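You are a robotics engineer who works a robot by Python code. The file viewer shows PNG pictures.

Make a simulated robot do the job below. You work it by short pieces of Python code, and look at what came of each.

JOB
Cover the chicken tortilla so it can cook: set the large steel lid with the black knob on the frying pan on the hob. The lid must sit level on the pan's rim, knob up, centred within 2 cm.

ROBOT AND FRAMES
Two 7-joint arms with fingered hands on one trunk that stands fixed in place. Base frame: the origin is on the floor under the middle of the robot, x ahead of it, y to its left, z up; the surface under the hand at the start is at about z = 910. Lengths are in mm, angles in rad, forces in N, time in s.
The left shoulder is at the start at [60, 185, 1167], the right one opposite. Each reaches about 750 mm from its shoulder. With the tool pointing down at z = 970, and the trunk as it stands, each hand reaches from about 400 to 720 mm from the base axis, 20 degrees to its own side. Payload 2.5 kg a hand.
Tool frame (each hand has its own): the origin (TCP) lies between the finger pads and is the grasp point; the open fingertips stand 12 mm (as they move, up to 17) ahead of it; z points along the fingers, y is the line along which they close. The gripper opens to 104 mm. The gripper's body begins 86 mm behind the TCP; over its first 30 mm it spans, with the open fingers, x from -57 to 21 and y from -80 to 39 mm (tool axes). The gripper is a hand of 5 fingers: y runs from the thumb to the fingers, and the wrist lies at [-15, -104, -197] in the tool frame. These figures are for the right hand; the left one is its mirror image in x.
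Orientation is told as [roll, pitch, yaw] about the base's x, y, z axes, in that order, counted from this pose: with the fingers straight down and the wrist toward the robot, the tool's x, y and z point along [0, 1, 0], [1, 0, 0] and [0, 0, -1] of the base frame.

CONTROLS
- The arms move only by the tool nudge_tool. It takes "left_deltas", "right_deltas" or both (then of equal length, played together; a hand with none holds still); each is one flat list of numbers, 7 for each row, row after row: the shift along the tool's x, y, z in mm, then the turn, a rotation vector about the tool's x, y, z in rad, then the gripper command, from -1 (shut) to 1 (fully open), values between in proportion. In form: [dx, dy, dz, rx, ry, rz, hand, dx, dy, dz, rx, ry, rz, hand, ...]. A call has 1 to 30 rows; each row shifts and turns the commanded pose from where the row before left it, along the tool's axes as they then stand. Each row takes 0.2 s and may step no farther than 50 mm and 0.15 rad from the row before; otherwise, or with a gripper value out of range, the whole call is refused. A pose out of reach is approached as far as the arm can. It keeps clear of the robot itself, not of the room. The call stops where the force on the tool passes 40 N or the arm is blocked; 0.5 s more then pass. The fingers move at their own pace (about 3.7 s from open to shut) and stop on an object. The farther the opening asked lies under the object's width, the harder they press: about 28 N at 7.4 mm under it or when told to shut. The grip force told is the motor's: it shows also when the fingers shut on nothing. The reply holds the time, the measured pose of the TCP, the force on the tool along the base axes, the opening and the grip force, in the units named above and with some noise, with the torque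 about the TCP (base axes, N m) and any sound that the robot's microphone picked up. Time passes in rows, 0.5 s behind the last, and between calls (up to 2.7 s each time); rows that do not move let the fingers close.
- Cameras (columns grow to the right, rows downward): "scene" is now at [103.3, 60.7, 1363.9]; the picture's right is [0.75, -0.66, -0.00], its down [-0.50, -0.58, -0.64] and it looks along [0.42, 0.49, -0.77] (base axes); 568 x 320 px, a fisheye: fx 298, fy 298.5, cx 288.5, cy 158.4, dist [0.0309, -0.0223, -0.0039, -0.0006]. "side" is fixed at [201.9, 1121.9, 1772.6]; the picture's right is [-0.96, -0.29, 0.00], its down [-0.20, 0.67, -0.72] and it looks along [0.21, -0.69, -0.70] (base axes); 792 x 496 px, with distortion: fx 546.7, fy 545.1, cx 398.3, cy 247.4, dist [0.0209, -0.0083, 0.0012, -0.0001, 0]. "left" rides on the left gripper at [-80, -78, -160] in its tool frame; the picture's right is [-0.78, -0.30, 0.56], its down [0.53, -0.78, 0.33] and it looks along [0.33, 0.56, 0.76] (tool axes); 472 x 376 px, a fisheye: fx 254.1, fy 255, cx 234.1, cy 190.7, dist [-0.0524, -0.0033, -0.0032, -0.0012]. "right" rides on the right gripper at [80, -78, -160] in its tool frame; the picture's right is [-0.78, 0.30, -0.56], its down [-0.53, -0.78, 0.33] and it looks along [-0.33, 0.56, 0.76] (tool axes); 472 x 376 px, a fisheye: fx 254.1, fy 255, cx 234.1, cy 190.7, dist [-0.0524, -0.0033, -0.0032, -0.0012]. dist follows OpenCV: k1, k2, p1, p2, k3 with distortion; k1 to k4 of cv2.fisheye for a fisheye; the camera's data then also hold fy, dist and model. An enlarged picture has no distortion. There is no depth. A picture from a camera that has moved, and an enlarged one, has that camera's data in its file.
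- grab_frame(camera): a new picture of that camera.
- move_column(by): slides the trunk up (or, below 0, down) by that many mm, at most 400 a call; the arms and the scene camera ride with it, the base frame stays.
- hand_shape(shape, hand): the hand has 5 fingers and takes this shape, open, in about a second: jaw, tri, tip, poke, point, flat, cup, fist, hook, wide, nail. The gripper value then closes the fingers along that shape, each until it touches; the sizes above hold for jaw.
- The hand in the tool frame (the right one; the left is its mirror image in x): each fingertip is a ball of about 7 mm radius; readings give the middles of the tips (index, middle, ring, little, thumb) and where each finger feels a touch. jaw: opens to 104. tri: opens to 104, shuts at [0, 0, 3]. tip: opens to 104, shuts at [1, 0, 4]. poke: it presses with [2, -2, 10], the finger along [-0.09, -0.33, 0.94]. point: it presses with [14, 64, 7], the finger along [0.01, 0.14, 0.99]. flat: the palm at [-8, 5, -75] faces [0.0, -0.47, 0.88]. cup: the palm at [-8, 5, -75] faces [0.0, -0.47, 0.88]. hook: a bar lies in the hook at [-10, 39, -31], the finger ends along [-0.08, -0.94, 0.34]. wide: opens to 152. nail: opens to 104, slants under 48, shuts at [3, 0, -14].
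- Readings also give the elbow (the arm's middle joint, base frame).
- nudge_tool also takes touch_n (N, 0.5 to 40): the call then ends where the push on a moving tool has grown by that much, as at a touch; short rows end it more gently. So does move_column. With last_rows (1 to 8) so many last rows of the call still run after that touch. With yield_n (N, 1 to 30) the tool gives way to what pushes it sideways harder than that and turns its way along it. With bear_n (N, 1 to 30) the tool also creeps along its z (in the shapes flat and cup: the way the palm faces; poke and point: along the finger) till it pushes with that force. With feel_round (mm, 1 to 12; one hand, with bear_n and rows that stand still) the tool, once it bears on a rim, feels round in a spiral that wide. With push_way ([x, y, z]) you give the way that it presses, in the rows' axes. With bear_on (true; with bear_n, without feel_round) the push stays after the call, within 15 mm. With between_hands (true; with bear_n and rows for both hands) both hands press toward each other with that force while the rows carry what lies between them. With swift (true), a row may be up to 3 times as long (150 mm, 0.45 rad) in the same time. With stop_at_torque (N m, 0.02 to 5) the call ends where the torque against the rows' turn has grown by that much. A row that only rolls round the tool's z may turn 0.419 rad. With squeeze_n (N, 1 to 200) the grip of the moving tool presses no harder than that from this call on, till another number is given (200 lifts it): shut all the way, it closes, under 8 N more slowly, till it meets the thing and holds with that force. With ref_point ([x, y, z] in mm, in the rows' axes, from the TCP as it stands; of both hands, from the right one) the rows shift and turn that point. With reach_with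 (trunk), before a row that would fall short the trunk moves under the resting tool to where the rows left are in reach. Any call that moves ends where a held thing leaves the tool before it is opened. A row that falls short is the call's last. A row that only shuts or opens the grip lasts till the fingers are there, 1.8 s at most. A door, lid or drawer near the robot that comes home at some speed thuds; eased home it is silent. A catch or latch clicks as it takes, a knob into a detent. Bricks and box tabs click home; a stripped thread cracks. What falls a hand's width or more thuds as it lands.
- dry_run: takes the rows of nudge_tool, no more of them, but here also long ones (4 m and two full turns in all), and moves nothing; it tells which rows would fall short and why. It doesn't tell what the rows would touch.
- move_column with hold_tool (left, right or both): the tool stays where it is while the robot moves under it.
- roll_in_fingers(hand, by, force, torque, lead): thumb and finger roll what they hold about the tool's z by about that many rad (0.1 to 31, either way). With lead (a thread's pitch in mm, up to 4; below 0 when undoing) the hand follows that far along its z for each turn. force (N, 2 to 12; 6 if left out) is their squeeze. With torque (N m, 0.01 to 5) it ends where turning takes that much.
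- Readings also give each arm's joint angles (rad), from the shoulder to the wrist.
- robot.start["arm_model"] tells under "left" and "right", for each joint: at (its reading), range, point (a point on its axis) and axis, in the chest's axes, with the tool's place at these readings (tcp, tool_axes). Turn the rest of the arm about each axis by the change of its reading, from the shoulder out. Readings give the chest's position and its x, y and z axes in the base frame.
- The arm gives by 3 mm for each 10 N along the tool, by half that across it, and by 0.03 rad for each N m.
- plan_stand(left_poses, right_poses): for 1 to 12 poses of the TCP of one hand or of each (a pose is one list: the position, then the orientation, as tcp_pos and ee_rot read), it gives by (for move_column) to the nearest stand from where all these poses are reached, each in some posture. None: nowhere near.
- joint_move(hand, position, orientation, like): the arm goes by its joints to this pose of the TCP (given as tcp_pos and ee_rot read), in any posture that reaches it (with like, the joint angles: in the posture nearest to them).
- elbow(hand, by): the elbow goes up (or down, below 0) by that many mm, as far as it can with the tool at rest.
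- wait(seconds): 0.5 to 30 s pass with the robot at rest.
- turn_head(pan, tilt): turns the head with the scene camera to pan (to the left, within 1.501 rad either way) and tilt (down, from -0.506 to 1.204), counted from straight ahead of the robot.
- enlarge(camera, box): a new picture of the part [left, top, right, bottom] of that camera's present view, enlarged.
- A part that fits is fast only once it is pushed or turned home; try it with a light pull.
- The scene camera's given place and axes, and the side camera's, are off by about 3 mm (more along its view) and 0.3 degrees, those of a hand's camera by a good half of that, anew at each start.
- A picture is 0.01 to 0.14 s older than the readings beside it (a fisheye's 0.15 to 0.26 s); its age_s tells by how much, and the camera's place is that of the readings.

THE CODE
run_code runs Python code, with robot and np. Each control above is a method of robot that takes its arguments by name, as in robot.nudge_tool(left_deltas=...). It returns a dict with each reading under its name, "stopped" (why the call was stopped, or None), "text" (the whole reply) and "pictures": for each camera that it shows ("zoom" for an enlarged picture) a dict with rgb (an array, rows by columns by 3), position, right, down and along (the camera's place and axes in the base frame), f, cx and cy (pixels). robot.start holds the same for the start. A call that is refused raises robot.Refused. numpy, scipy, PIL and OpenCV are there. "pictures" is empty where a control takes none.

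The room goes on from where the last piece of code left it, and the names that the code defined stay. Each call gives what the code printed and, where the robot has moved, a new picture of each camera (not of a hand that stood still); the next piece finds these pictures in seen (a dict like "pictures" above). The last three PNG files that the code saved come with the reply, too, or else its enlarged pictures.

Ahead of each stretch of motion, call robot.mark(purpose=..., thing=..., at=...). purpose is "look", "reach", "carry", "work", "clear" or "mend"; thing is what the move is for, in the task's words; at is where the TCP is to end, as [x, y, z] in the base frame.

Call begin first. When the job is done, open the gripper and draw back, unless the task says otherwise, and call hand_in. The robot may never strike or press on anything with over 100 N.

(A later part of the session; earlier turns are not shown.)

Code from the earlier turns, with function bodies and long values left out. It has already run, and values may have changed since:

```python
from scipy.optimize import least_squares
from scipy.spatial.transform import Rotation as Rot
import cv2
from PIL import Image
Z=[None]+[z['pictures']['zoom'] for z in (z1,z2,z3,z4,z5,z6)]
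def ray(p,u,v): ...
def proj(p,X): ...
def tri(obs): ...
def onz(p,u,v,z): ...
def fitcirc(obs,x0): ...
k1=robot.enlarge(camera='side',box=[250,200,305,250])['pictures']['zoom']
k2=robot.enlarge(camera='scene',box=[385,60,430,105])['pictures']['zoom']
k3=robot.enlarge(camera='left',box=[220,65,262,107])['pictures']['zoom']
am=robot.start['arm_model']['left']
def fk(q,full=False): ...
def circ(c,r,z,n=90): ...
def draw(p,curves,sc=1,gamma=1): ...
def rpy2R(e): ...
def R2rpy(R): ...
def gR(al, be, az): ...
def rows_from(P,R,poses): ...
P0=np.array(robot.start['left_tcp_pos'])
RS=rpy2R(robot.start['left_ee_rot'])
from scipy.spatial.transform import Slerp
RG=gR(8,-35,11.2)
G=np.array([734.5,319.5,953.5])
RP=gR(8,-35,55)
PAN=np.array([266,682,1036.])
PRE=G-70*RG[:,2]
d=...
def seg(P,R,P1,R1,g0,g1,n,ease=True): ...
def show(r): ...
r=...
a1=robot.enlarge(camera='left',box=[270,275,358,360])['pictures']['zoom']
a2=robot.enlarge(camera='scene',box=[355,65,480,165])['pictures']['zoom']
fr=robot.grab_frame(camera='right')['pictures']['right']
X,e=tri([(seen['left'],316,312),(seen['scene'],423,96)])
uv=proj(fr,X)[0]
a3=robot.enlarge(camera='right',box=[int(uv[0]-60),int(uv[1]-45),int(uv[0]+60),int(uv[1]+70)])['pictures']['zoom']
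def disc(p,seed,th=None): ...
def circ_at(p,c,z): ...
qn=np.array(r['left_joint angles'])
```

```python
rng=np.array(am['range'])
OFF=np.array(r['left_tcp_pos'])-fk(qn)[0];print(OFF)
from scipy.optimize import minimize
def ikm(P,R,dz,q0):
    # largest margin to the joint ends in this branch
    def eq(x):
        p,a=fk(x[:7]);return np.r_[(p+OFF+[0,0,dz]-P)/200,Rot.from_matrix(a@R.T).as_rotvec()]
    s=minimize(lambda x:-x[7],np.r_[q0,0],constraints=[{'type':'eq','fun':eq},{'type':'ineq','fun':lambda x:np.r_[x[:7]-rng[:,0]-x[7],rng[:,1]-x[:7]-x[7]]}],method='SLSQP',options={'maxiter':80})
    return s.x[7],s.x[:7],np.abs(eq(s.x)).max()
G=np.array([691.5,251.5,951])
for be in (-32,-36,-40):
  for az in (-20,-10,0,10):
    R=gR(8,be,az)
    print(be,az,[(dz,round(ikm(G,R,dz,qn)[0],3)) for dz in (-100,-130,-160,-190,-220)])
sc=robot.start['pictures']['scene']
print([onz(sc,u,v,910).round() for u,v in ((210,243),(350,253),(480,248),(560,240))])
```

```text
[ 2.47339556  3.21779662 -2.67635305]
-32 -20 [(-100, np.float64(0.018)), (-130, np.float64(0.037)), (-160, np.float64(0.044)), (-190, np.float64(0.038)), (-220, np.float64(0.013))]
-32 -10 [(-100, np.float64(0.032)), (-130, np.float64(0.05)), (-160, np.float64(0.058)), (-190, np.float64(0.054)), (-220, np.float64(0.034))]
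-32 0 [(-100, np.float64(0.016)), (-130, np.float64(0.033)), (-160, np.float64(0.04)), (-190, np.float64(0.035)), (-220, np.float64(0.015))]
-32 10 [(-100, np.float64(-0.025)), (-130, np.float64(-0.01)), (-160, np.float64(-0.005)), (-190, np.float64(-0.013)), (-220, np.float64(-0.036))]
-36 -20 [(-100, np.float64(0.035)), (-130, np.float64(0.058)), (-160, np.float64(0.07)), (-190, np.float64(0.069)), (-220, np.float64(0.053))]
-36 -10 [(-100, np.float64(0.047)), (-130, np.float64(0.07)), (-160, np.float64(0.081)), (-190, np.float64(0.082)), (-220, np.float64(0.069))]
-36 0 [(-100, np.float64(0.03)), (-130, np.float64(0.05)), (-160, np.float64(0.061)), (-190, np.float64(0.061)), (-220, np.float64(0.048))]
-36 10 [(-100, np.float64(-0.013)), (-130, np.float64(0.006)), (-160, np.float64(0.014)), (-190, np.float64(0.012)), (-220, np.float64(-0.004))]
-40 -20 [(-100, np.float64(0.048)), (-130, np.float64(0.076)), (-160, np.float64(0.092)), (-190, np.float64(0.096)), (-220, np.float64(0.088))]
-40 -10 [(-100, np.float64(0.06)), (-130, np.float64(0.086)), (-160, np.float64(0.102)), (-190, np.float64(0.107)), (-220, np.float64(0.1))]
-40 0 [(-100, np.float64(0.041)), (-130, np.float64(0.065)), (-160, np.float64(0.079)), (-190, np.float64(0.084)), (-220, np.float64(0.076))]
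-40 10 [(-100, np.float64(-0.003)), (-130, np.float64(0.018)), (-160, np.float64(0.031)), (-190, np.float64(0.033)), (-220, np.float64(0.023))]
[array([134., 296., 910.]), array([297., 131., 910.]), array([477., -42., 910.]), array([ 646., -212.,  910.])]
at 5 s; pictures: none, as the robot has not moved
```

```python
robot.mark(purpose='reach',thing='black knob of the large steel lid',at=[float(x) for x in G])
r=robot.move_column(by=-150,hold_tool='left');show(r)
CP=np.array(r['left_tcp_pos']);CR=rpy2R(r['left_ee_rot'])
RG=gR(8,-36,-10)
PRE=G+np.array([-12,8,45])
path=seg(CP,CR,PRE,RG,0.65,0.65,7)
print(robot.dry_run(left_deltas=rows_from(CP,CR,path+seg(PRE,RG,G,RG,.65,.65,5)+seg(G,RG,G+[0,0,30],RG,.65,.65,3)))['text'])
```

```text
stopped: None
  time 8.1
  left_tcp_pos [689.6, 333.8, 1015.8]
  left_ee_rot [-0.607, -0.14, 0.975]
  left_force [0.7, 0.7, -0.2]
  left_ft_torque [0.02, -0.01, 0.0]
  left_finger_gap 88.4
  left_grip_force 0.2
  left_shape tri
  left_fingertips [[-9.6, 49.4, 3.5], [7.6, 50.1, 3.6], [24.8, -7.5, -55.6], [36.4, -8.6, -61.2], [0.1, -51.1, 3.5]]
  left_joint angles [-0.942, 2.557, 0.775, 0.948, 1.571, -0.784, 1.574]
  left_elbow [255.5, 321.4, 1141.8]
  chest position [3.9, 1.5, 1017.4]
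every row is in reach
left fingertips at the last pose, as now bent (base frame): [[737.0, 273.0, 988.0], [730.0, 285.0, 978.0], [652.0, 288.0, 1008.0], [644.0, 298.0, 1006.0], [652.0, 221.0, 969.0]]
at 8 s; pictures: scene, right, side
```

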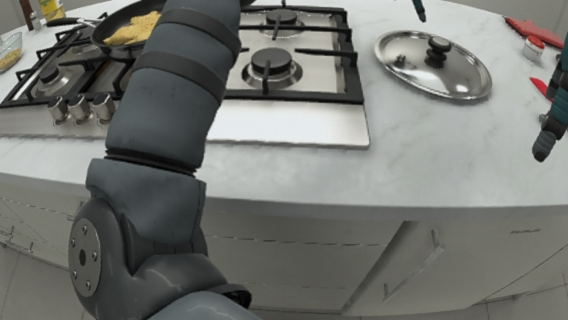

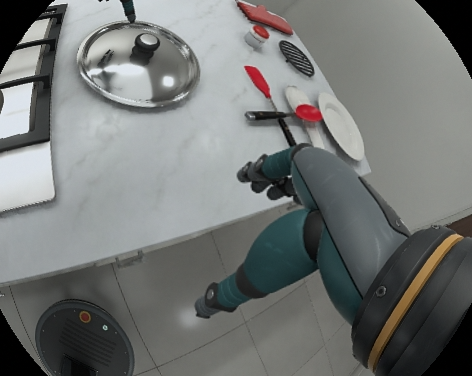

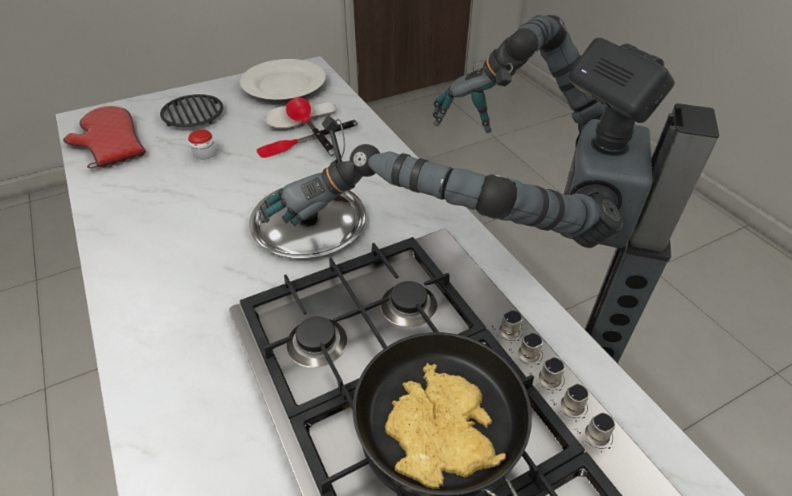

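```python
r=robot.nudge_tool(left_deltas=rows_from(CP,CR,path));show(r)
print(PRE,R2rpy(RG))
def zoomat(cam,X,h):
    f=robot.grab_frame(camera=cam)['pictures'][cam];u,v=proj(f,X)[0]
    H,Wd=f['rgb'].shape[:2]
    return robot.enlarge(camera=cam,box=[int(max(0,u-h)),int(max(0,v-h)),int(min(Wd,u+h)),int(min(H,v+h))])['pictures']['zoom']
K=np.array([691.5,251.5,962])
b1=zoomat('left',K,60);b2=zoomat('scene',K,35);b3=zoomat('right',K,36)
for nm,p in (('left',b1),('right',b3)):
    s=tuple(int(x) for x in proj(p,K)[0]);c=disc(p,s);print(nm,[circ_at(p,c,z).round(1).tolist() for z in (955,960,965)])
```

```text
stopped: None
  time 9.9
  left_tcp_pos [679.6, 259.2, 994.6]
  left_ee_rot [-0.63, -0.146, 0.626]
  left_force [-0.1, 0.4, -0.1]
  left_ft_torque [-0.01, 0.01, 0.0]
  left_finger_gap 88.4
  left_grip_force 0.0
  left_shape tri
  left_fingertips [[-9.6, 49.4, 3.5], [7.6, 50.1, 3.6], [24.8, -7.5, -55.6], [36.4, -8.6, -61.2], [0.1, -51.1, 3.5]]
  left_joint angles [-0.969, 2.466, 0.874, 1.131, 1.648, -0.609, 1.328]
  left_elbow [251.9, 342.9, 1135.4]
  left joints allow a turn about the tool's z of [0.349, -0.349]
  chest position [3.8, 1.5, 1017.6]
[679.5 259.5 996. ] [-0.62831853 -0.13962634  0.62507042]
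left [[697.8, 252.5, 18.4, 0.1], [694.9, 251.7, 18.0, 0.1], [692.0, 251.0, 17.5, 0.1]]
right [[787.1, 344.4, 54.3, 17.3], [779.0, 340.2, 53.4, 17.0], [770.8, 336.1, 52.4, 16.8]]
at 10 s; pictures: scene, left, side, 062_zoom.png, 064_zoom.png, 066_zoom.png
```

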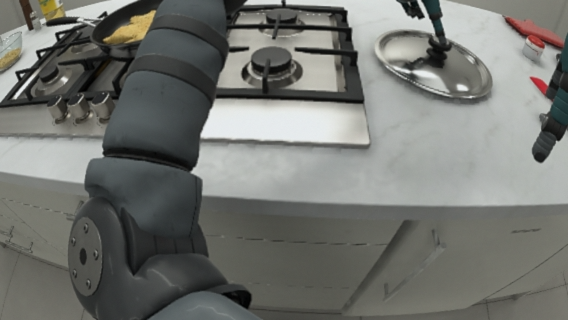

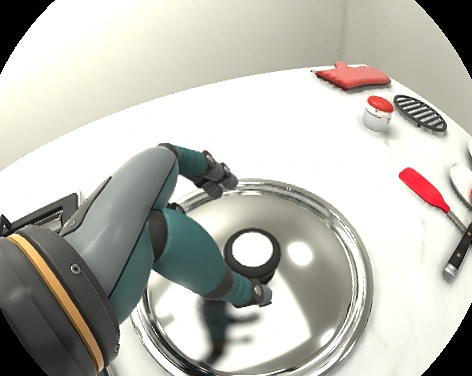

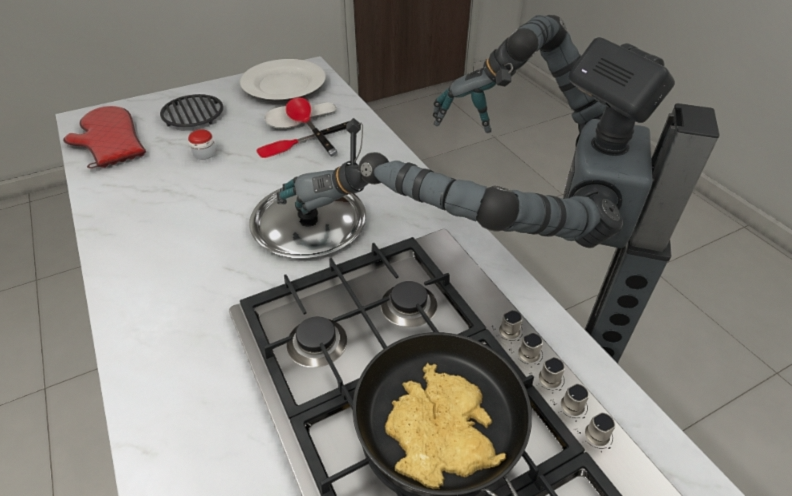

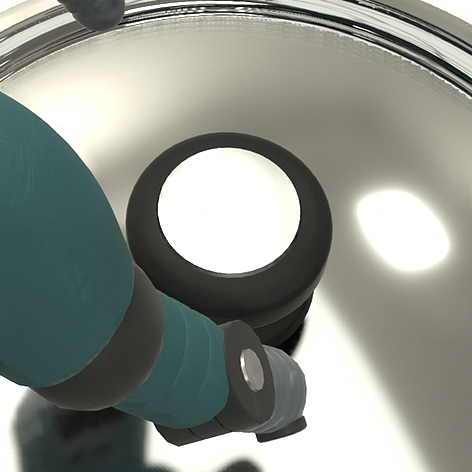

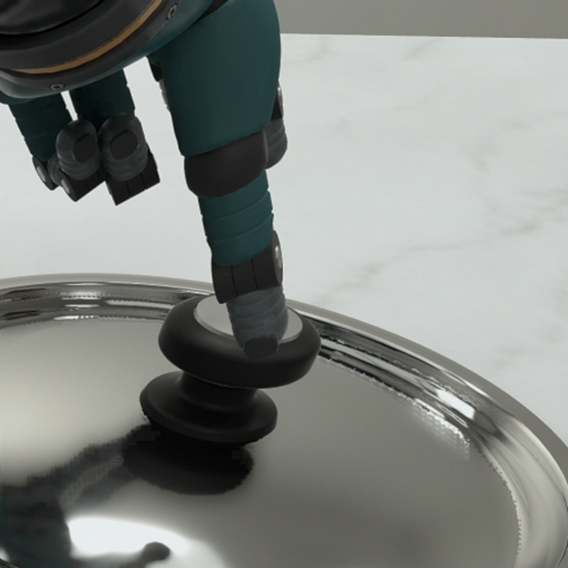

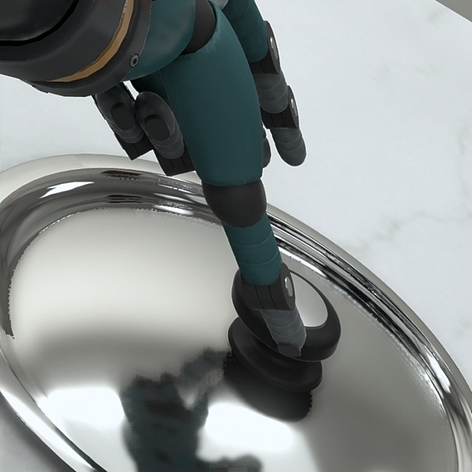

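```python
def tips(r):
    return np.array(r['left_tcp_pos'])+np.array(r['left_fingertips'])@rpy2R(r['left_ee_rot']).T
def ball(p,c,rad=7,n=24):
    d=c-p['position'];d/=np.linalg.norm(d);a=np.cross(d,[0,0,1]);a/=np.linalg.norm(a);b=np.cross(d,a)
    t=np.linspace(0,2*np.pi,n);return c+rad*(np.outer(np.cos(t),a)+np.outer(np.sin(t),b))
def knob(K): return [circ(K,17.7,K[2],40),circ(K,25.5,K[2]-7,40),circ(K,24,K[2]-14,40),circ(K,23.5,K[2]-34,40)]
b4=zoomat('side',K+[0,0,15],40)
b5=zoomat('left',K+[0,0,30],85)
K=np.array([693,251.3,963.])
T=tips(r)
ims=[draw(p,knob(K)+[ball(p,T[i]) for i in (0,1,4)],gamma=.7) for p in (b5,b2,b3,b4)]
Image.fromarray(np.vstack([np.hstack([ims[0],ims[1][60:532,40:512]]),np.hstack([ims[2],ims[3][:472,160:632]])])).save('ov.png')
```

```text
at 10 s; pictures: ov.png
```

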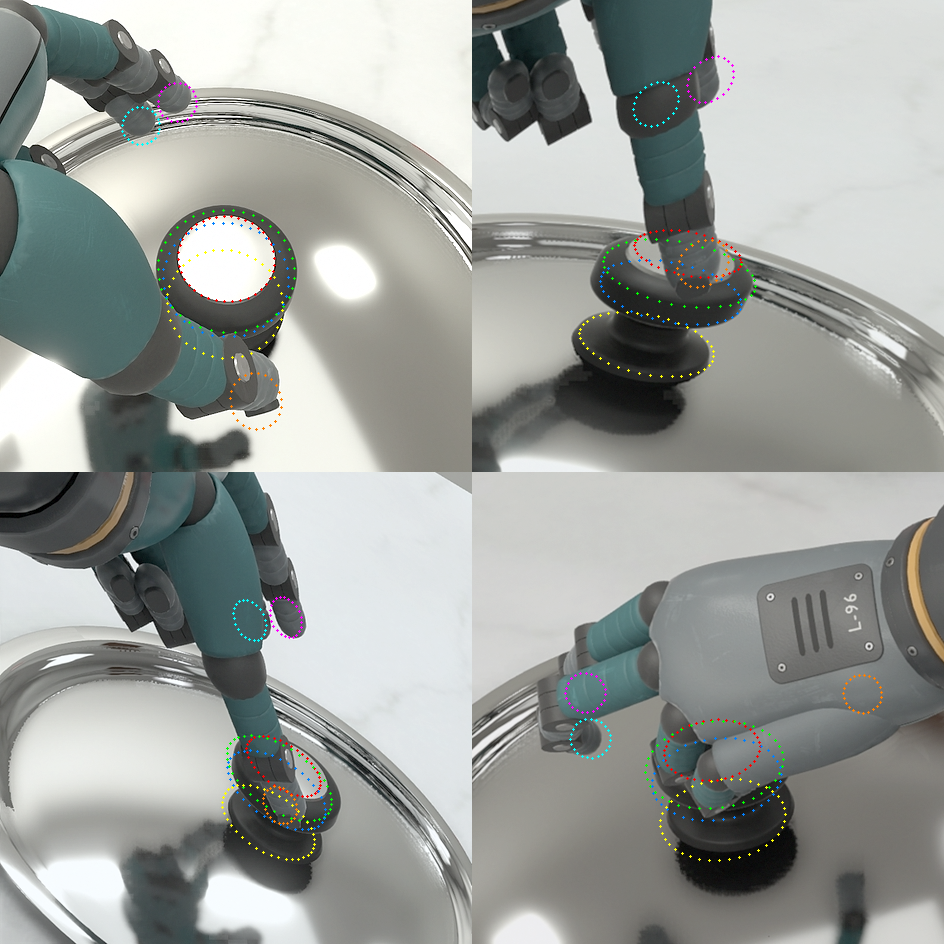

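```python
G=np.array([692,250.3,949.])
CP=np.array(r['left_tcp_pos']);CR=RG
robot.mark(purpose='reach',thing='black knob of the large steel lid',at=[float(x) for x in G])
r=robot.nudge_tool(left_deltas=rows_from(CP,CR,seg(CP,CR,G,RG,.65,.45,5)));show(r)
f=robot.grab_frame(camera='left')['pictures']['left']
c1=zoomat('left',K,75)
e=circ_at(c1,disc(c1,tuple(int(x) for x in proj(c1,K)[0])),963);print(e)
if r['stopped'] is None and np.linalg.norm(np.array(r['left_tcp_pos'])-G)<2.5 and np.linalg.norm(e[:2]-K[:2])<3:
    r=robot.nudge_tool(left_deltas=[0,0,0,0,0,0,-1]*2);show(r)
    c2=zoomat('left',K,75);c3=zoomat('scene',K,35);c4=zoomat('right',K,36)
```

```text
stopped: None
  time 11.3
  left_tcp_pos [690.8, 250.9, 950.1]
  left_ee_rot [-0.626, -0.142, 0.626]
  left_force [-0.3, 0.2, 0.4]
  left_ft_torque [0.0, 0.0, -0.02]
  left_finger_gap 73.1
  left_grip_force 0.1
  left_shape tri
  left_fingertips [[-8.0, 44.1, 3.8], [9.2, 45.4, 3.6], [24.8, -7.5, -55.6], [35.2, -7.9, -62.5], [-0.4, -46.3, 3.5]]
  left_joint angles [-1.054, 2.503, 0.829, 1.124, 1.573, -0.508, 1.438]
  left_elbow [261.2, 331.6, 1118.0]
  left joints allow a turn about the tool's z of [0.349, -0.175]
  chest position [3.8, 1.4, 1017.6]
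[6.91626232e+02 2.52030893e+02 1.75454609e+01 8.12337325e-02]
stopped: None
  time 14.4
  left_tcp_pos [693.5, 249.6, 950.8]
  left_ee_rot [-0.637, -0.163, 0.621]
  left_force [-1.3, -0.3, 1.2]
  left_mean force [-0.35, -0.37, 1.1]
  left_ft_torque [0.15, -0.66, -0.05]
  left_finger_gap 30.8
  left_grip_force 28.2
  left_shape tri
  left_fingertips [[-7.9, 25.1, 4.5], [10.7, 16.2, 4.7], [25.3, -7.5, -62.2], [35.9, -7.5, -68.5], [3.7, -25.3, 2.1]]
  left_touch [[-7.0, 20.3, 2.7], [14.0, 14.4, 9.6], None, None, [2.5, -26.9, -7.5]]
  left_joint angles [-1.052, 2.503, 0.817, 1.129, 1.539, -0.482, 1.471]
  left_elbow [261.2, 331.6, 1118.0]
  left joints allow a turn about the tool's z of [0.349, -0.175]
  chest position [3.1, 0.4, 1017.6]
at 14 s; pictures: scene, left, side, 078_zoom.png, 080_zoom.png, 082_zoom.png
```

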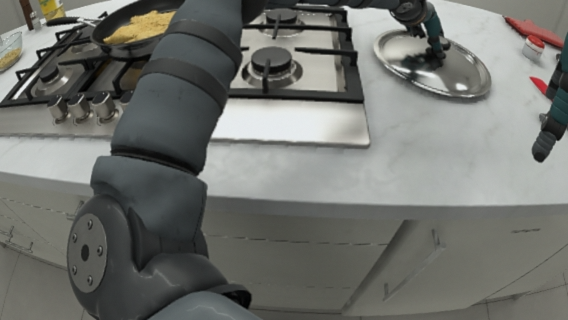

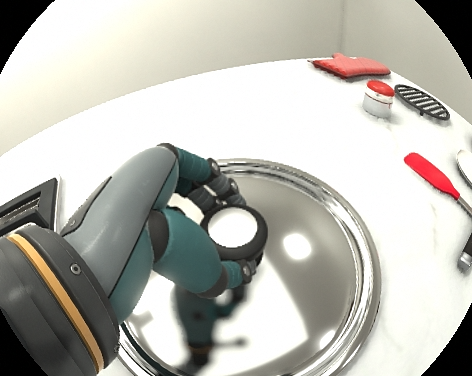

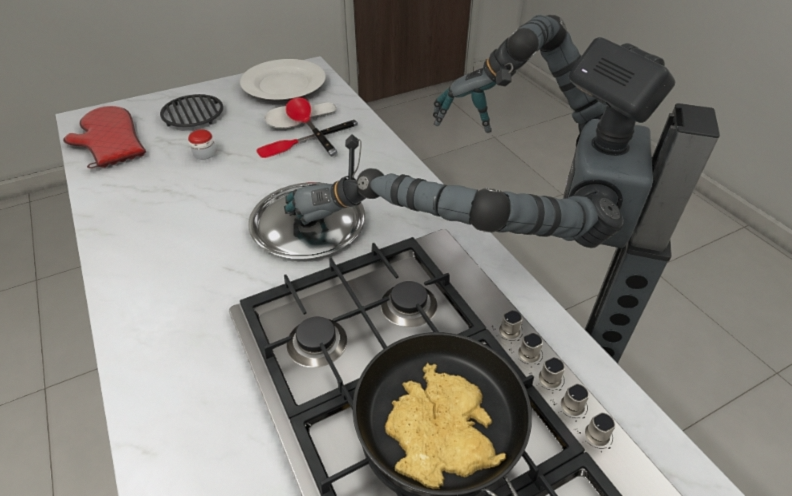

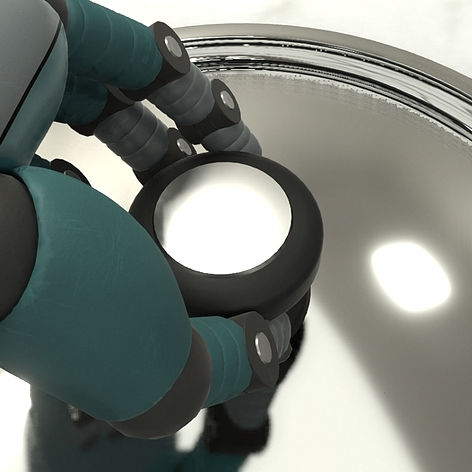

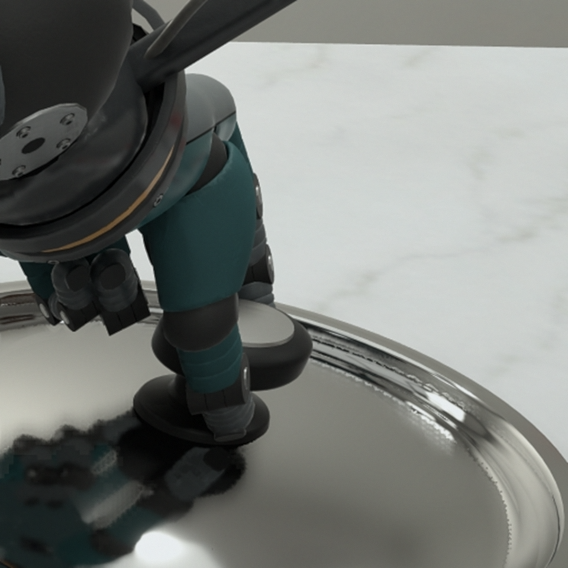

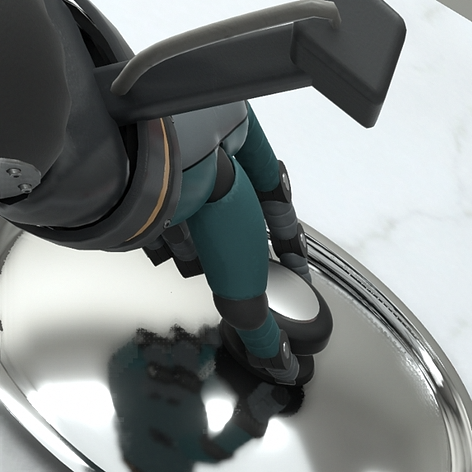

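```python
robot.mark(purpose='carry',thing='large steel lid with the black knob',at=[266.,682.,1035.])
r=robot.move_column(by=40);show(r)
L=np.array([692,251,955.])
d1=zoomat('side',L,75);d2=zoomat('right',L,75);d3=zoomat('scene',L,72)
fl=robot.grab_frame(camera='left')['pictures']['left']
```

```text
stopped: None
  time 15.5
  left_tcp_pos [693.2, 250.7, 988.5]
  left_ee_rot [-0.626, -0.139, 0.623]
  left_force [-0.8, -1.0, -4.5]
  left_ft_torque [0.0, -0.05, 0.0]
  left_finger_gap 28.6
  left_grip_force 27.8
  left_shape tri
  left_fingertips [[-8.7, 25.6, 4.4], [5.6, 14.6, 3.2], [24.5, -4.1, -65.5], [37.2, -6.4, -69.9], [-2.9, -24.2, 1.5]]
  left_touch [[-8.3, 21.9, 1.7], [4.6, 15.8, 1.8], None, None, [-3.0, -25.0, -4.4]]
  left_joint angles [-1.066, 2.492, 0.86, 1.126, 1.55, -0.525, 1.438]
  left_elbow [266.6, 333.6, 1155.1]
  chest position [6.4, 1.2, 1058.2]
at 15 s; pictures: scene, right, left, side, 086_zoom.png, 088_zoom.png, 090_zoom.png
```

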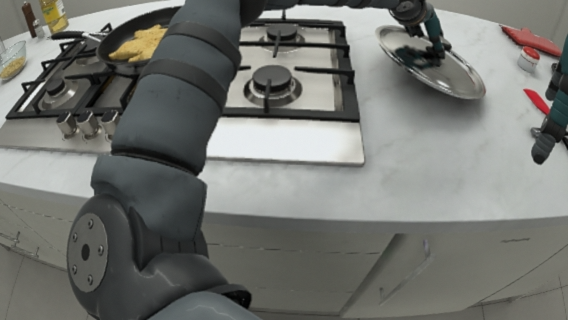

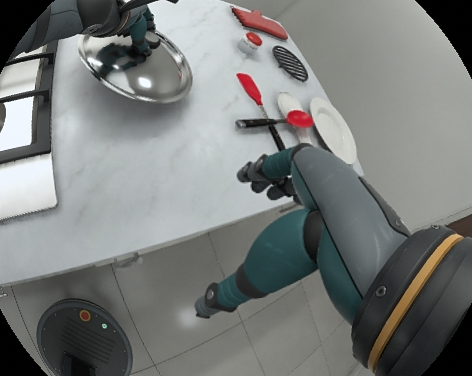

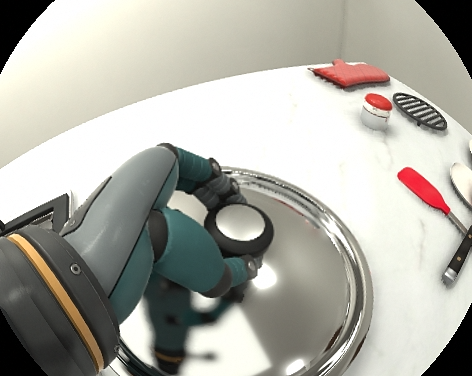

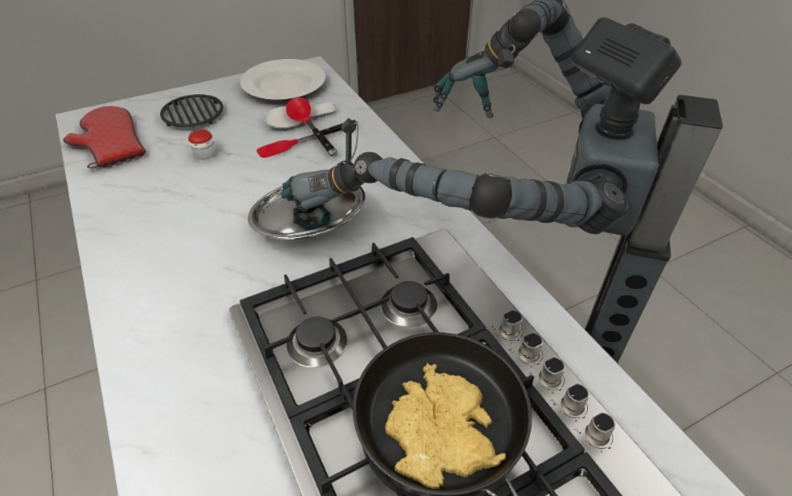

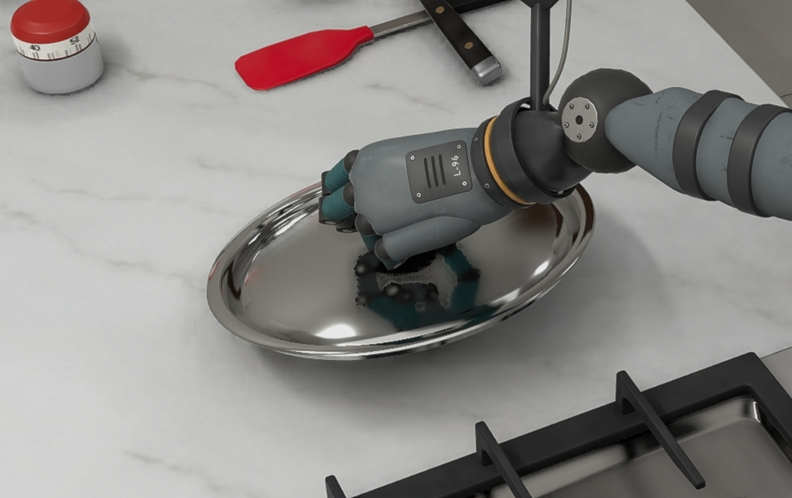

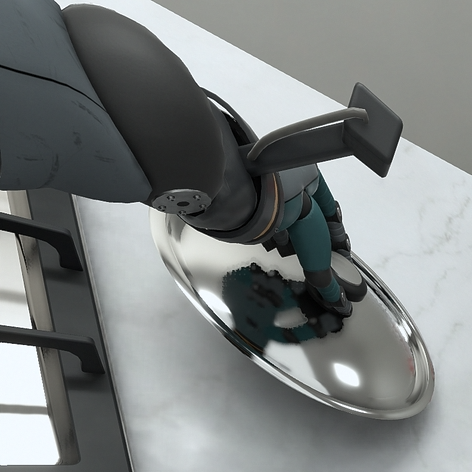

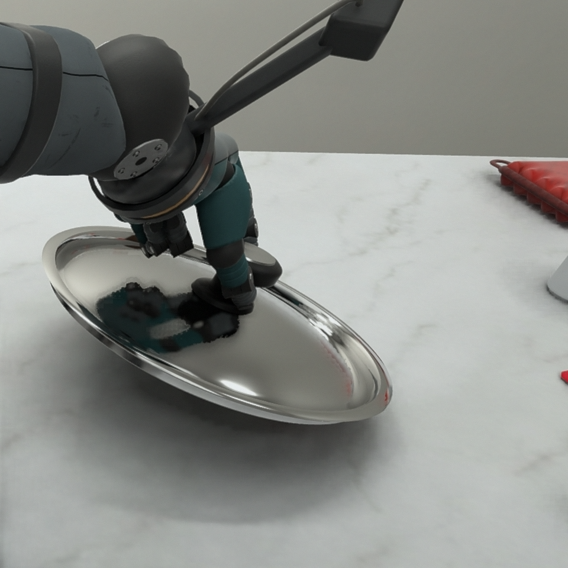

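```python
def nrm(x): 
    n=np.array([x[3],x[4],1.]);return n/np.linalg.norm(n)
def circ3(c,n,rad,m=120):
    a=np.cross(n,[1,0,0]);a/=np.linalg.norm(a);b=np.cross(n,a);t=np.linspace(0,2*np.pi,m)
    return c+rad*(np.outer(np.cos(t),a)+np.outer(np.sin(t),b))
def pdist(p,C,pts):
    uv=proj(p,C).astype(np.float32)
    sc=((C.mean(0)-p['position'])@p['along'])/p['f']
    a=proj(p,C);A=a[:-1];B=a[1:];out=[]
    for q in np.array(pts,float):
        t=np.clip(((q-A)*(B-A)).sum(1)/((B-A)**2).sum(1),0,1);D=q-(A+t[:,None]*(B-A));d=np.linalg.norm(D,axis=1);i=d.argmin()
        e=B[i]-A[i];out.append(d[i]*np.sign(e[0]*D[i][1]-e[1]*D[i][0])*sc)
    return out
def fitlid(obs,x0,rad=136,knobs=()):
    def res(x):
        n=nrm(x);C=circ3(x[:3],n,rad,240);o=[]
        for p,pts in obs:o+=pdist(p,C,pts)
        for p,u,v in knobs:
            oo,d=ray(p,u,v);e=x[:3]+46.5*n-oo;o+=list(e-d*(e@d))
        return o
    s=least_squares(res,x0,x_scale=[1,1,1,.01,.01]);return s.x[:3],nrm(s.x),np.round(s.fun,1)
obs=[(d1,[(207,290),(235,237),(280,201),(315,184),(594,215),(570,263),(520,301),(450,333),(340,352),(260,342),(222,322)]),
(d2,[(150,220),(165,266),(200,316),(260,369),(330,406),(385,419),(420,410),(434,380),(420,335),(380,283)]),
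(d3,[(42,255),(55,234),(90,226),(60,295),(110,340),(180,384),(250,411),(330,423),(380,413),(393,392),(375,355),(330,313)]),
(fl,[(230,167),(280,177),(330,212),(362,260),(373,310),(365,355),(125,360)])]
c,n,e=fitlid(obs,[690,255,960,.2,-.2],knobs=[(fl,240,222)]);print(c,n,np.degrees(np.arccos(n[2])),e)
Pm=np.array(r['left_tcp_pos']);Rm=rpy2R(r['left_ee_rot'])
cT=Rm.T@(c-Pm);nT=Rm.T@n;print(cT,nT,'lowest',circ3(c,n,136)[:,2].min())
print('al,be',np.degrees(np.arcsin(nT[1])),np.degrees(np.arctan2(nT[0],-nT[2])))
for t in tips(r)[[0,1,4]]: print((t-c)@n,np.linalg.norm(np.cross(t-c,n)))
ims=[draw(p,[circ3(c,n,136),circ3(c+46.5*n,n,17.7,30)]) for p in (d1,d2,d3,fl)]
Image.fromarray(np.vstack([np.hstack([ims[0][60:436,170:642],ims[1][70:446]]),np.hstack([ims[2][120:496,:472],ims[3]])])).save('ov.png')
p2=robot.enlarge(camera='side',box=[335,320,555,496])['pictures']['zoom']
pc=circ([265.7,681.8],137.6,1000.8)
Image.fromarray(np.hstack([draw(p2,[pc],gamma=.6),draw(Z[4],[pc],gamma=.6)[:498]])).save('pan.png')
Image.fromarray(draw(robot.start['pictures']['left'],[pc],sc=2,gamma=.6)).save('pan2.png')
```

```text
[689.00756231 252.80863047 957.91228027] [ 0.1678575  -0.14080132  0.97570428] 12.655687076532013 [-1.3 -0.1  2.7  3.2  1.6 -3.7 -4.5 -3.1 -2.7 -2.8 -2.1 -2.6 -1.   0.4
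 -0.3 -2.7 -2.3  0.4  3.4  2.1 -1.6  6.1  2.4 -2.2  4.9  3.   3.5  1.9
 -1.9 -3.6 -2.3 -2.6 -2.7 -1.2  0.3 -2.7 -3.6  0.4  6.3 -8.2  2.  -5.1
  0.2]
[20.94230132 -6.39152242 21.8677825 ] [-0.73379662  0.1888326  -0.65259847] lowest 928.1174581842611
al,be 10.8846639649176 -48.351860535294065
39.19191115786547 25.908320271910082
27.404578987724076 16.5379979764823
27.424562775966102 23.416599373005116
at 15 s; pictures: ov.png, pan.png, pan2.png
```

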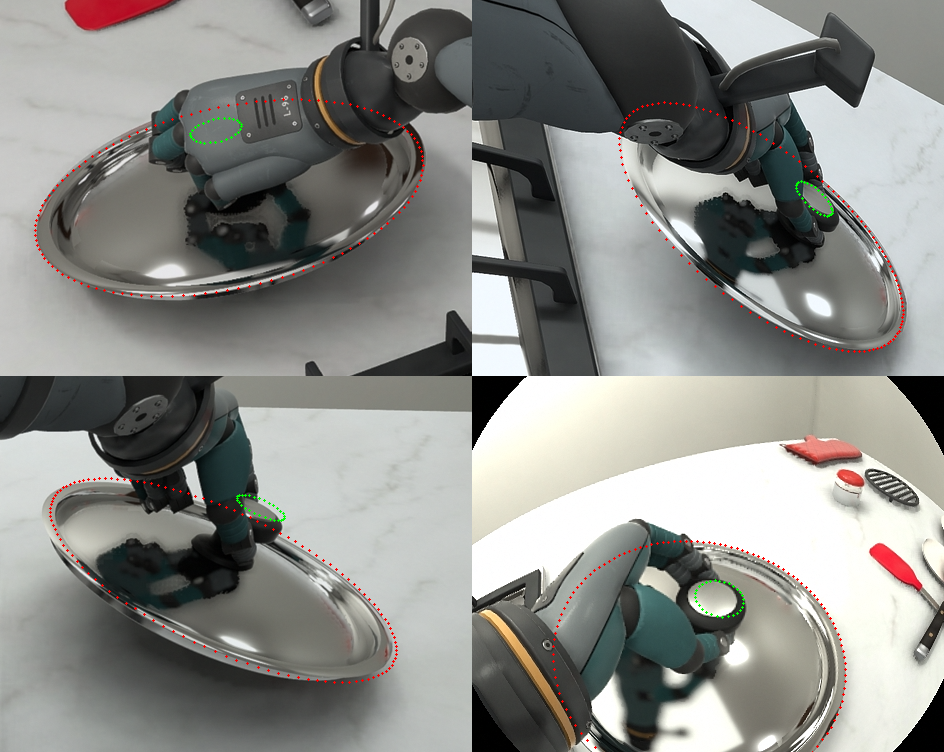

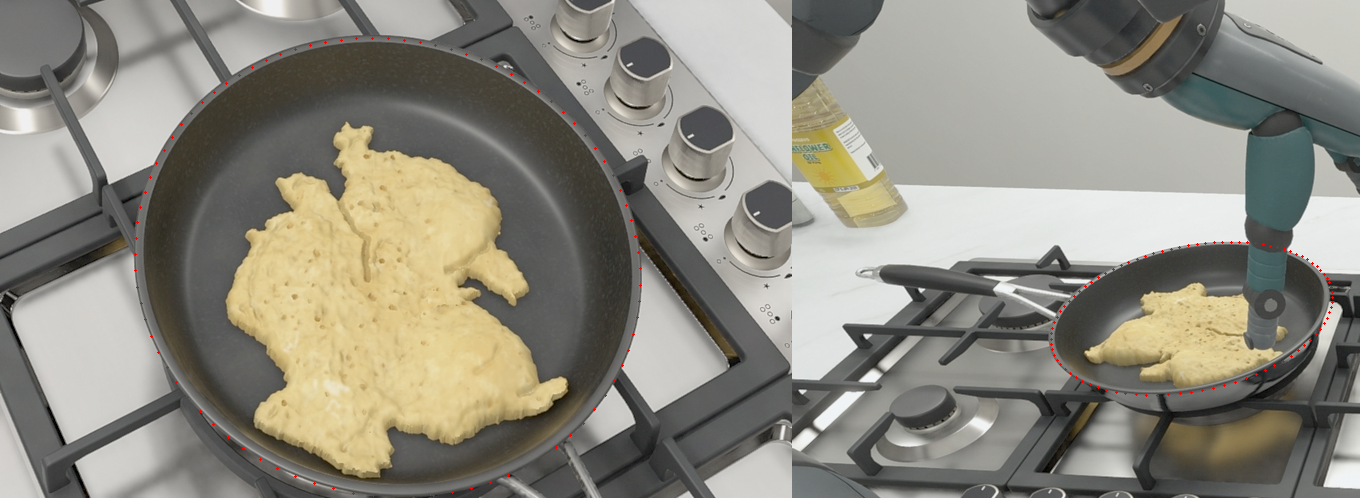

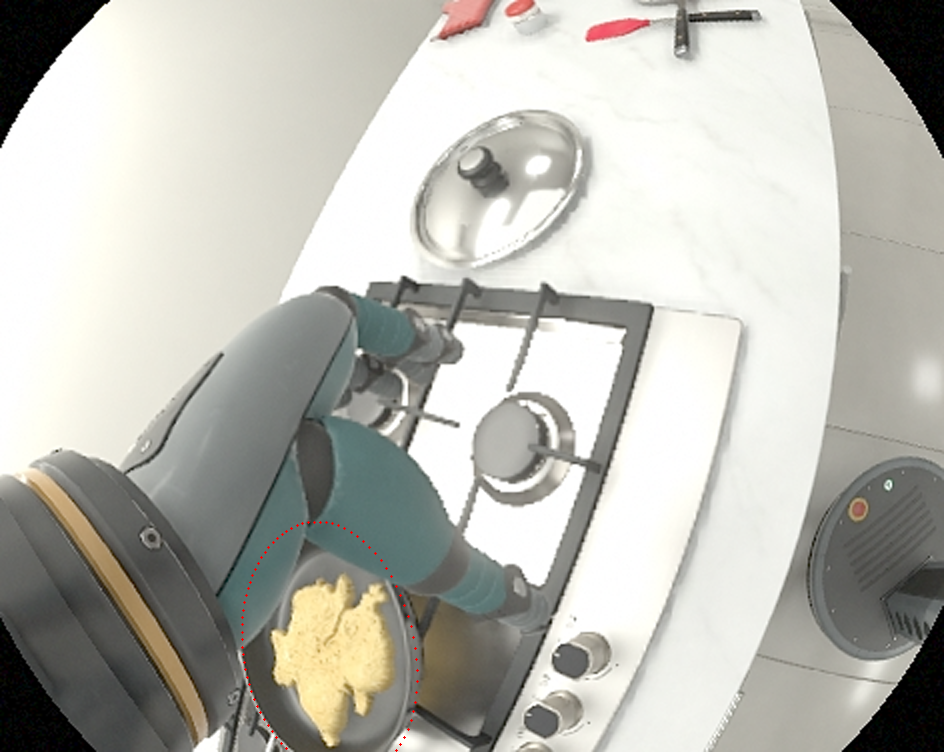

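```python
def fitlid2(obs,x0,rad=136,knobs={}):
    m=len(obs)
    def res(x):
        n=nrm(x);o=[]
        for i,(p,pts) in enumerate(obs):
            b=x[5+3*i:8+3*i]
            o+=list(np.array(pdist(p,circ3(x[:3]+b,n,rad,240),pts))/0.8)+list(b/3)
            if i in knobs:
                oo,d=ray(p,*knobs[i]);e=x[:3]+b+46.5*n-oo;o+=list((e-d*(e@d))/0.6)
        return o
    s=least_squares(res,list(x0)+[0]*(3*m),x_scale=[1,1,1,.01,.01]+[1]*(3*m),loss='soft_l1')
    return s.x[:3],nrm(s.x),s.x[5:].reshape(-1,3).round(1),np.round(s.fun,1)
c,n,b,e=fitlid2(obs,[690,255,960,.2,-.2],knobs={3:(240,222)});print(c,n,np.degrees(np.arccos(n[2])),b,e)
cT=Rm.T@(c-Pm);nT=Rm.T@n;print(cT,nT)
r=robot.move_column(by=110);show(r)
fl2=robot.grab_frame(camera='left')['pictures']['left']
Image.fromarray(np.hstack([fl['rgb'],fl2['rgb']])).save('cmp.png')
```

```text
[687.10860954 253.11810304 959.14093462] [ 0.17581914 -0.12193104  0.97684208] 12.354611346560263 [[ 2.1 -3.7  1.5]
 [ 2.3 -1.5 -1.1]
 [-4.2  2.  -0.5]
 [-1.2  2.7  0.2]] [  0.3  -2.   -0.5  -0.8   0.7  -1.   -1.6  -0.3  -0.3  -0.4   0.7   0.7
  -1.2   0.5  -1.2   0.1   2.2   1.9  -1.   -1.3  -0.6   1.8   1.3  -1.6
   0.8  -0.5  -0.4  -0.    0.5  -0.1  -0.4  -0.1   2.9   2.6  -0.5  -1.
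   0.7  -0.1   0.4  -1.4   0.7  -0.2   0.4   2.3  -1.7  -3.2   1.3   8.
 -15.2  -0.4   0.9   0.1   0.5  -1.3   0.1]
[21.22039453 -7.56978649 19.93238994] [-0.72438351  0.2062979  -0.65780674]
stopped: None
  time 17.4
  left_tcp_pos [692.6, 250.1, 1097.6]
  left_ee_rot [-0.626, -0.139, 0.623]
  left_force [0.5, 0.0, -4.3]
  left_ft_torque [-0.05, -0.04, -0.02]
  left_finger_gap 28.6
  left_grip_force 28.1
  left_shape tri
  left_fingertips [[-8.7, 25.6, 4.4], [10.3, 12.3, 2.4], [24.5, -4.1, -65.5], [37.2, -6.4, -69.9], [-0.7, -23.9, 2.6]]
  left_touch [[-7.8, 21.1, 1.4], [11.4, 11.0, 5.7], None, None, [-1.4, -23.1, -2.4]]
  left_joint angles [-1.065, 2.494, 0.857, 1.127, 1.552, -0.524, 1.44]
  left_elbow [265.7, 337.1, 1264.5]
  chest position [6.6, 1.5, 1165.9]
at 17 s; pictures: scene, right, left, side, cmp.png
```

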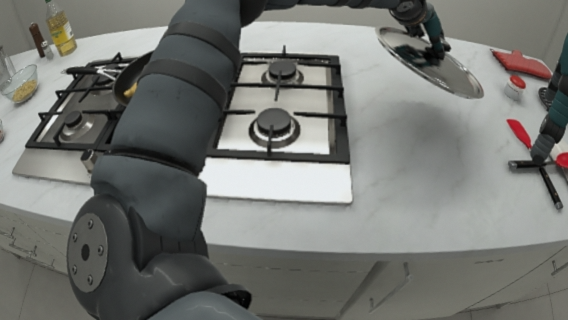

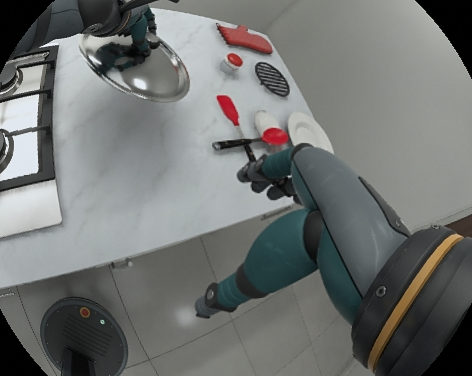

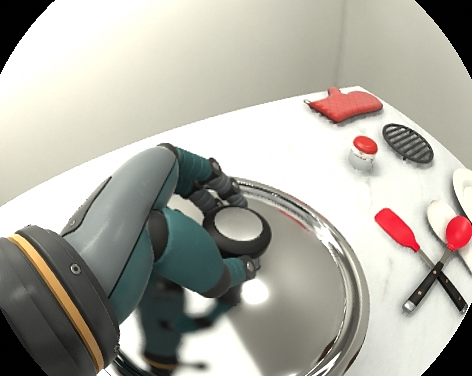

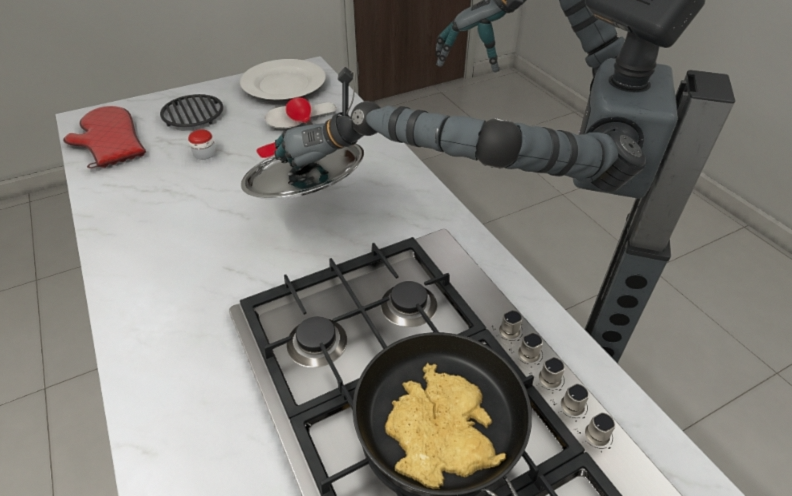

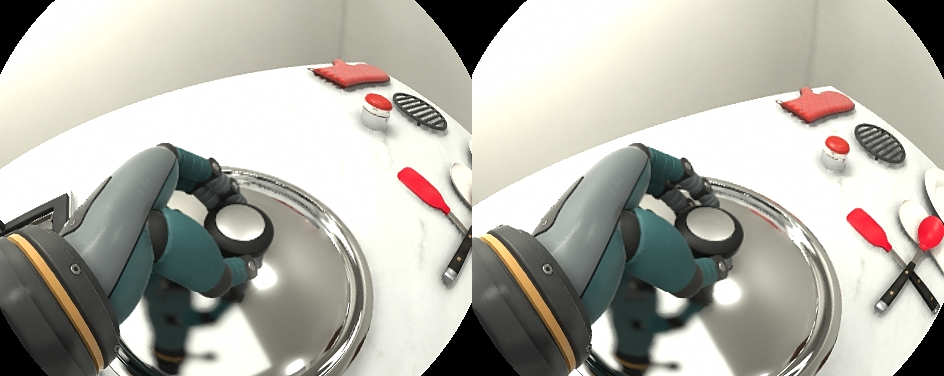

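```python
L=np.array([688,253,1068.])
d1=zoomat('side',L,72);d3=zoomat('scene',L,66)
fl=robot.grab_frame(camera='left');print(fl['text']);fl=fl['pictures']['left']
Image.fromarray(d1['rgb']).save('d1.png');Image.fromarray(d3['rgb']).save('d3.png')
Image.fromarray(cv2.resize(fl['rgb'][150:376,100:400],None,fx=3,fy=3,interpolation=cv2.INTER_CUBIC)).save('fl.png')
```

```text
taken
at 17 s; pictures: d1.png, d3.png, fl.png
```

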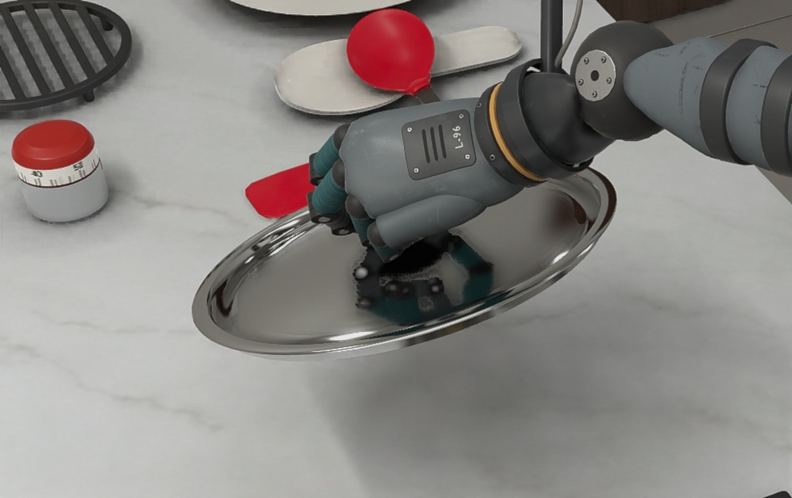

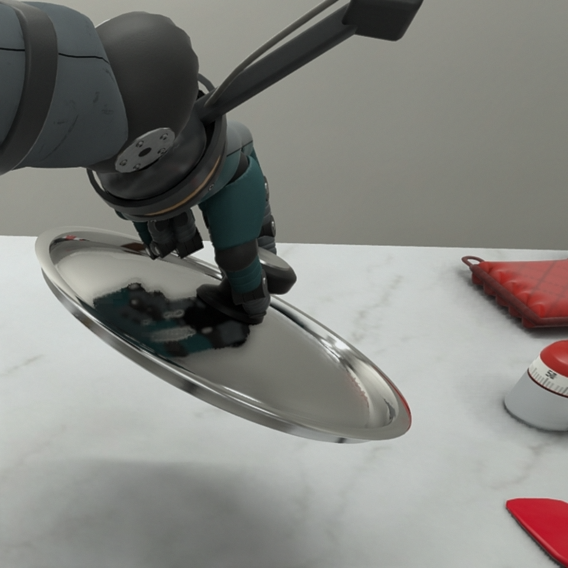

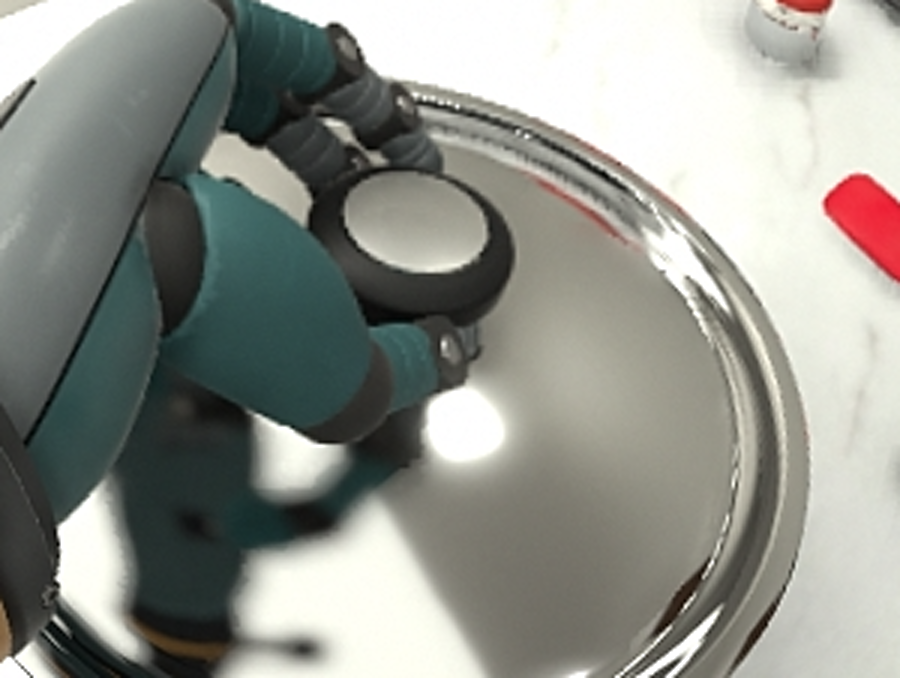

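```python
cv=lambda pts:[((u+.5)/3-.5+100,(v+.5)/3-.5+150) for u,v in pts]
obs=[(d1,[(192,310),(208,272),(250,237),(305,207),(617,202),(606,176),(595,243),(540,289),(470,319),(400,340),(290,354),(220,344)]),
(d3,[(35,248),(45,231),(75,226),(120,232),(50,278),(110,332),(190,378),(270,414),(370,440),(402,434),(411,418),(392,380),(340,336),(290,305)]),
(fl,cv([(400,81),(500,101),(600,150),(700,228),(770,330),(809,470),(795,570),(740,670),(40,645)]))]
c,n,b,e=fitlid2(obs,[688,253,1068,.25,-.15],knobs={2:cv([(416,220)])[0]});print(c,n,np.degrees(np.arccos(n[2])),b,e)
Pm=np.array(r['left_tcp_pos']);Rm=rpy2R(r['left_ee_rot'])
cT=Rm.T@(c-Pm);nT=Rm.T@n;print(cT,nT,'lowest',circ3(c,n,136)[:,2].min())
al,be=np.degrees(np.arcsin(nT[1])),np.degrees(np.arctan2(nT[0],-nT[2]));print('al,be',al,be)
for t in tips(r): print((t-c)@n,np.linalg.norm(np.cross(t-c,n)))
ims=[draw(p,[circ3(c+bb,n,136),circ3(c+bb+46.5*n,n,17.7,30)]) for p,bb in zip((d1,d3,fl),b)]
Image.fromarray(np.hstack([ims[0][60:436,170:642],ims[1][120:496,:472],ims[2]])).save('ov.png')
PC=np.array([266,682,1000.])
SH=np.array([62,185.])
def carry(az,N=20,h=45):
    R1=gR(al,be,az);sl=Slerp([0,1],Rot.from_matrix([Rm,R1]));c1=PC+[0,0,h];o=[]
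    for i in range(1,N+1):
        t=i/N;s=t*t*(3-2*t);R=sl(s).as_matrix()
        cc=c+(c1-c)*s+np.array([15,15,8])*4*s*(1-s)
        o.append((cc-R@cT,R,-1))
    return o
for az in (40,50,60,70):
    pth=carry(az);P1,R1,_=pth[-1]
    full=pth+seg(P1,R1,P1-[0,0,50],R1,-1,-1,5)
    print(az,P1.round(),robot.dry_run(left_deltas=rows_from(Pm,Rm,full))['text'].split('left fingertips')[0], ikm(P1-[0,0,45],R1,0,np.array(r['left_joint angles']))[:2])
```

```text
[ 681.83968826  257.23622237 1069.31063394] [ 0.25271649 -0.12841542  0.95898063] 16.467510136174536 [[-1.3 -0.2  5.4]
 [ 0.1 -0.3 -1.8]
 [ 1.2  0.5 -1.2]] [ 0.3  1.   0.2 -0.3  0.1  0.5 -0.2  2.7  0.6 -0.1 -0.9  0.1 -0.4 -0.1
  1.8  0.1 -0.  -0.2  0.2 -0.2  0.3 -1.3 -0.9  0.9  0.2 -0.5  0.5 -0.3
 -1.3  0.  -0.1 -0.6  0.2  1.7  0.3 -0.4 -1.9 -0.3  0.8  1.2 -9.2  0.4
  0.2 -0.4  0.4 -0.6  0.1]
[25.82813714 -8.45043483 15.11607402] [-0.74988402  0.26192462 -0.60751087] lowest 1030.7585218992906
al,be 15.184292904198218 -50.98769199753465
41.320876760397496 27.550748672618134
24.804504753286714 14.769518305505777
51.11057596147843 62.50880455268329
43.65767014960981 73.85976053749923
23.45005556765802 23.434549852345945
40 [ 271.  683. 1076.] every row is in reach
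 (np.float64(-8.772289605773054), array([11.73934961,  2.39177508, -7.59590403,  1.74714109,  8.80323841,
        1.15028895, -4.52727141]))
50 [ 270.  683. 1076.] every row is in reach
 (np.float64(0.349392233707226), array([ 1.30202209,  2.21623777, -1.68783738,  1.85107717,  0.13972346,
       -0.62302941,  2.65257777]))
60 [ 270.  684. 1076.] every row is in reach
 (np.float64(0.4099881849980056), array([ 1.41871594,  2.15564182, -1.70797516,  1.90981926,  0.20591803,
       -0.92771071,  2.59198182]))
70 [ 270.  685. 1076.] every row is in reach
 (np.float64(-2.1538900425306458), array([ 1.87270487,  0.47884279, -1.17693467,  4.66716004, -3.19088668,
       -0.54517009,  5.15583692]))
at 17 s; pictures: scene, side, ov.png
```

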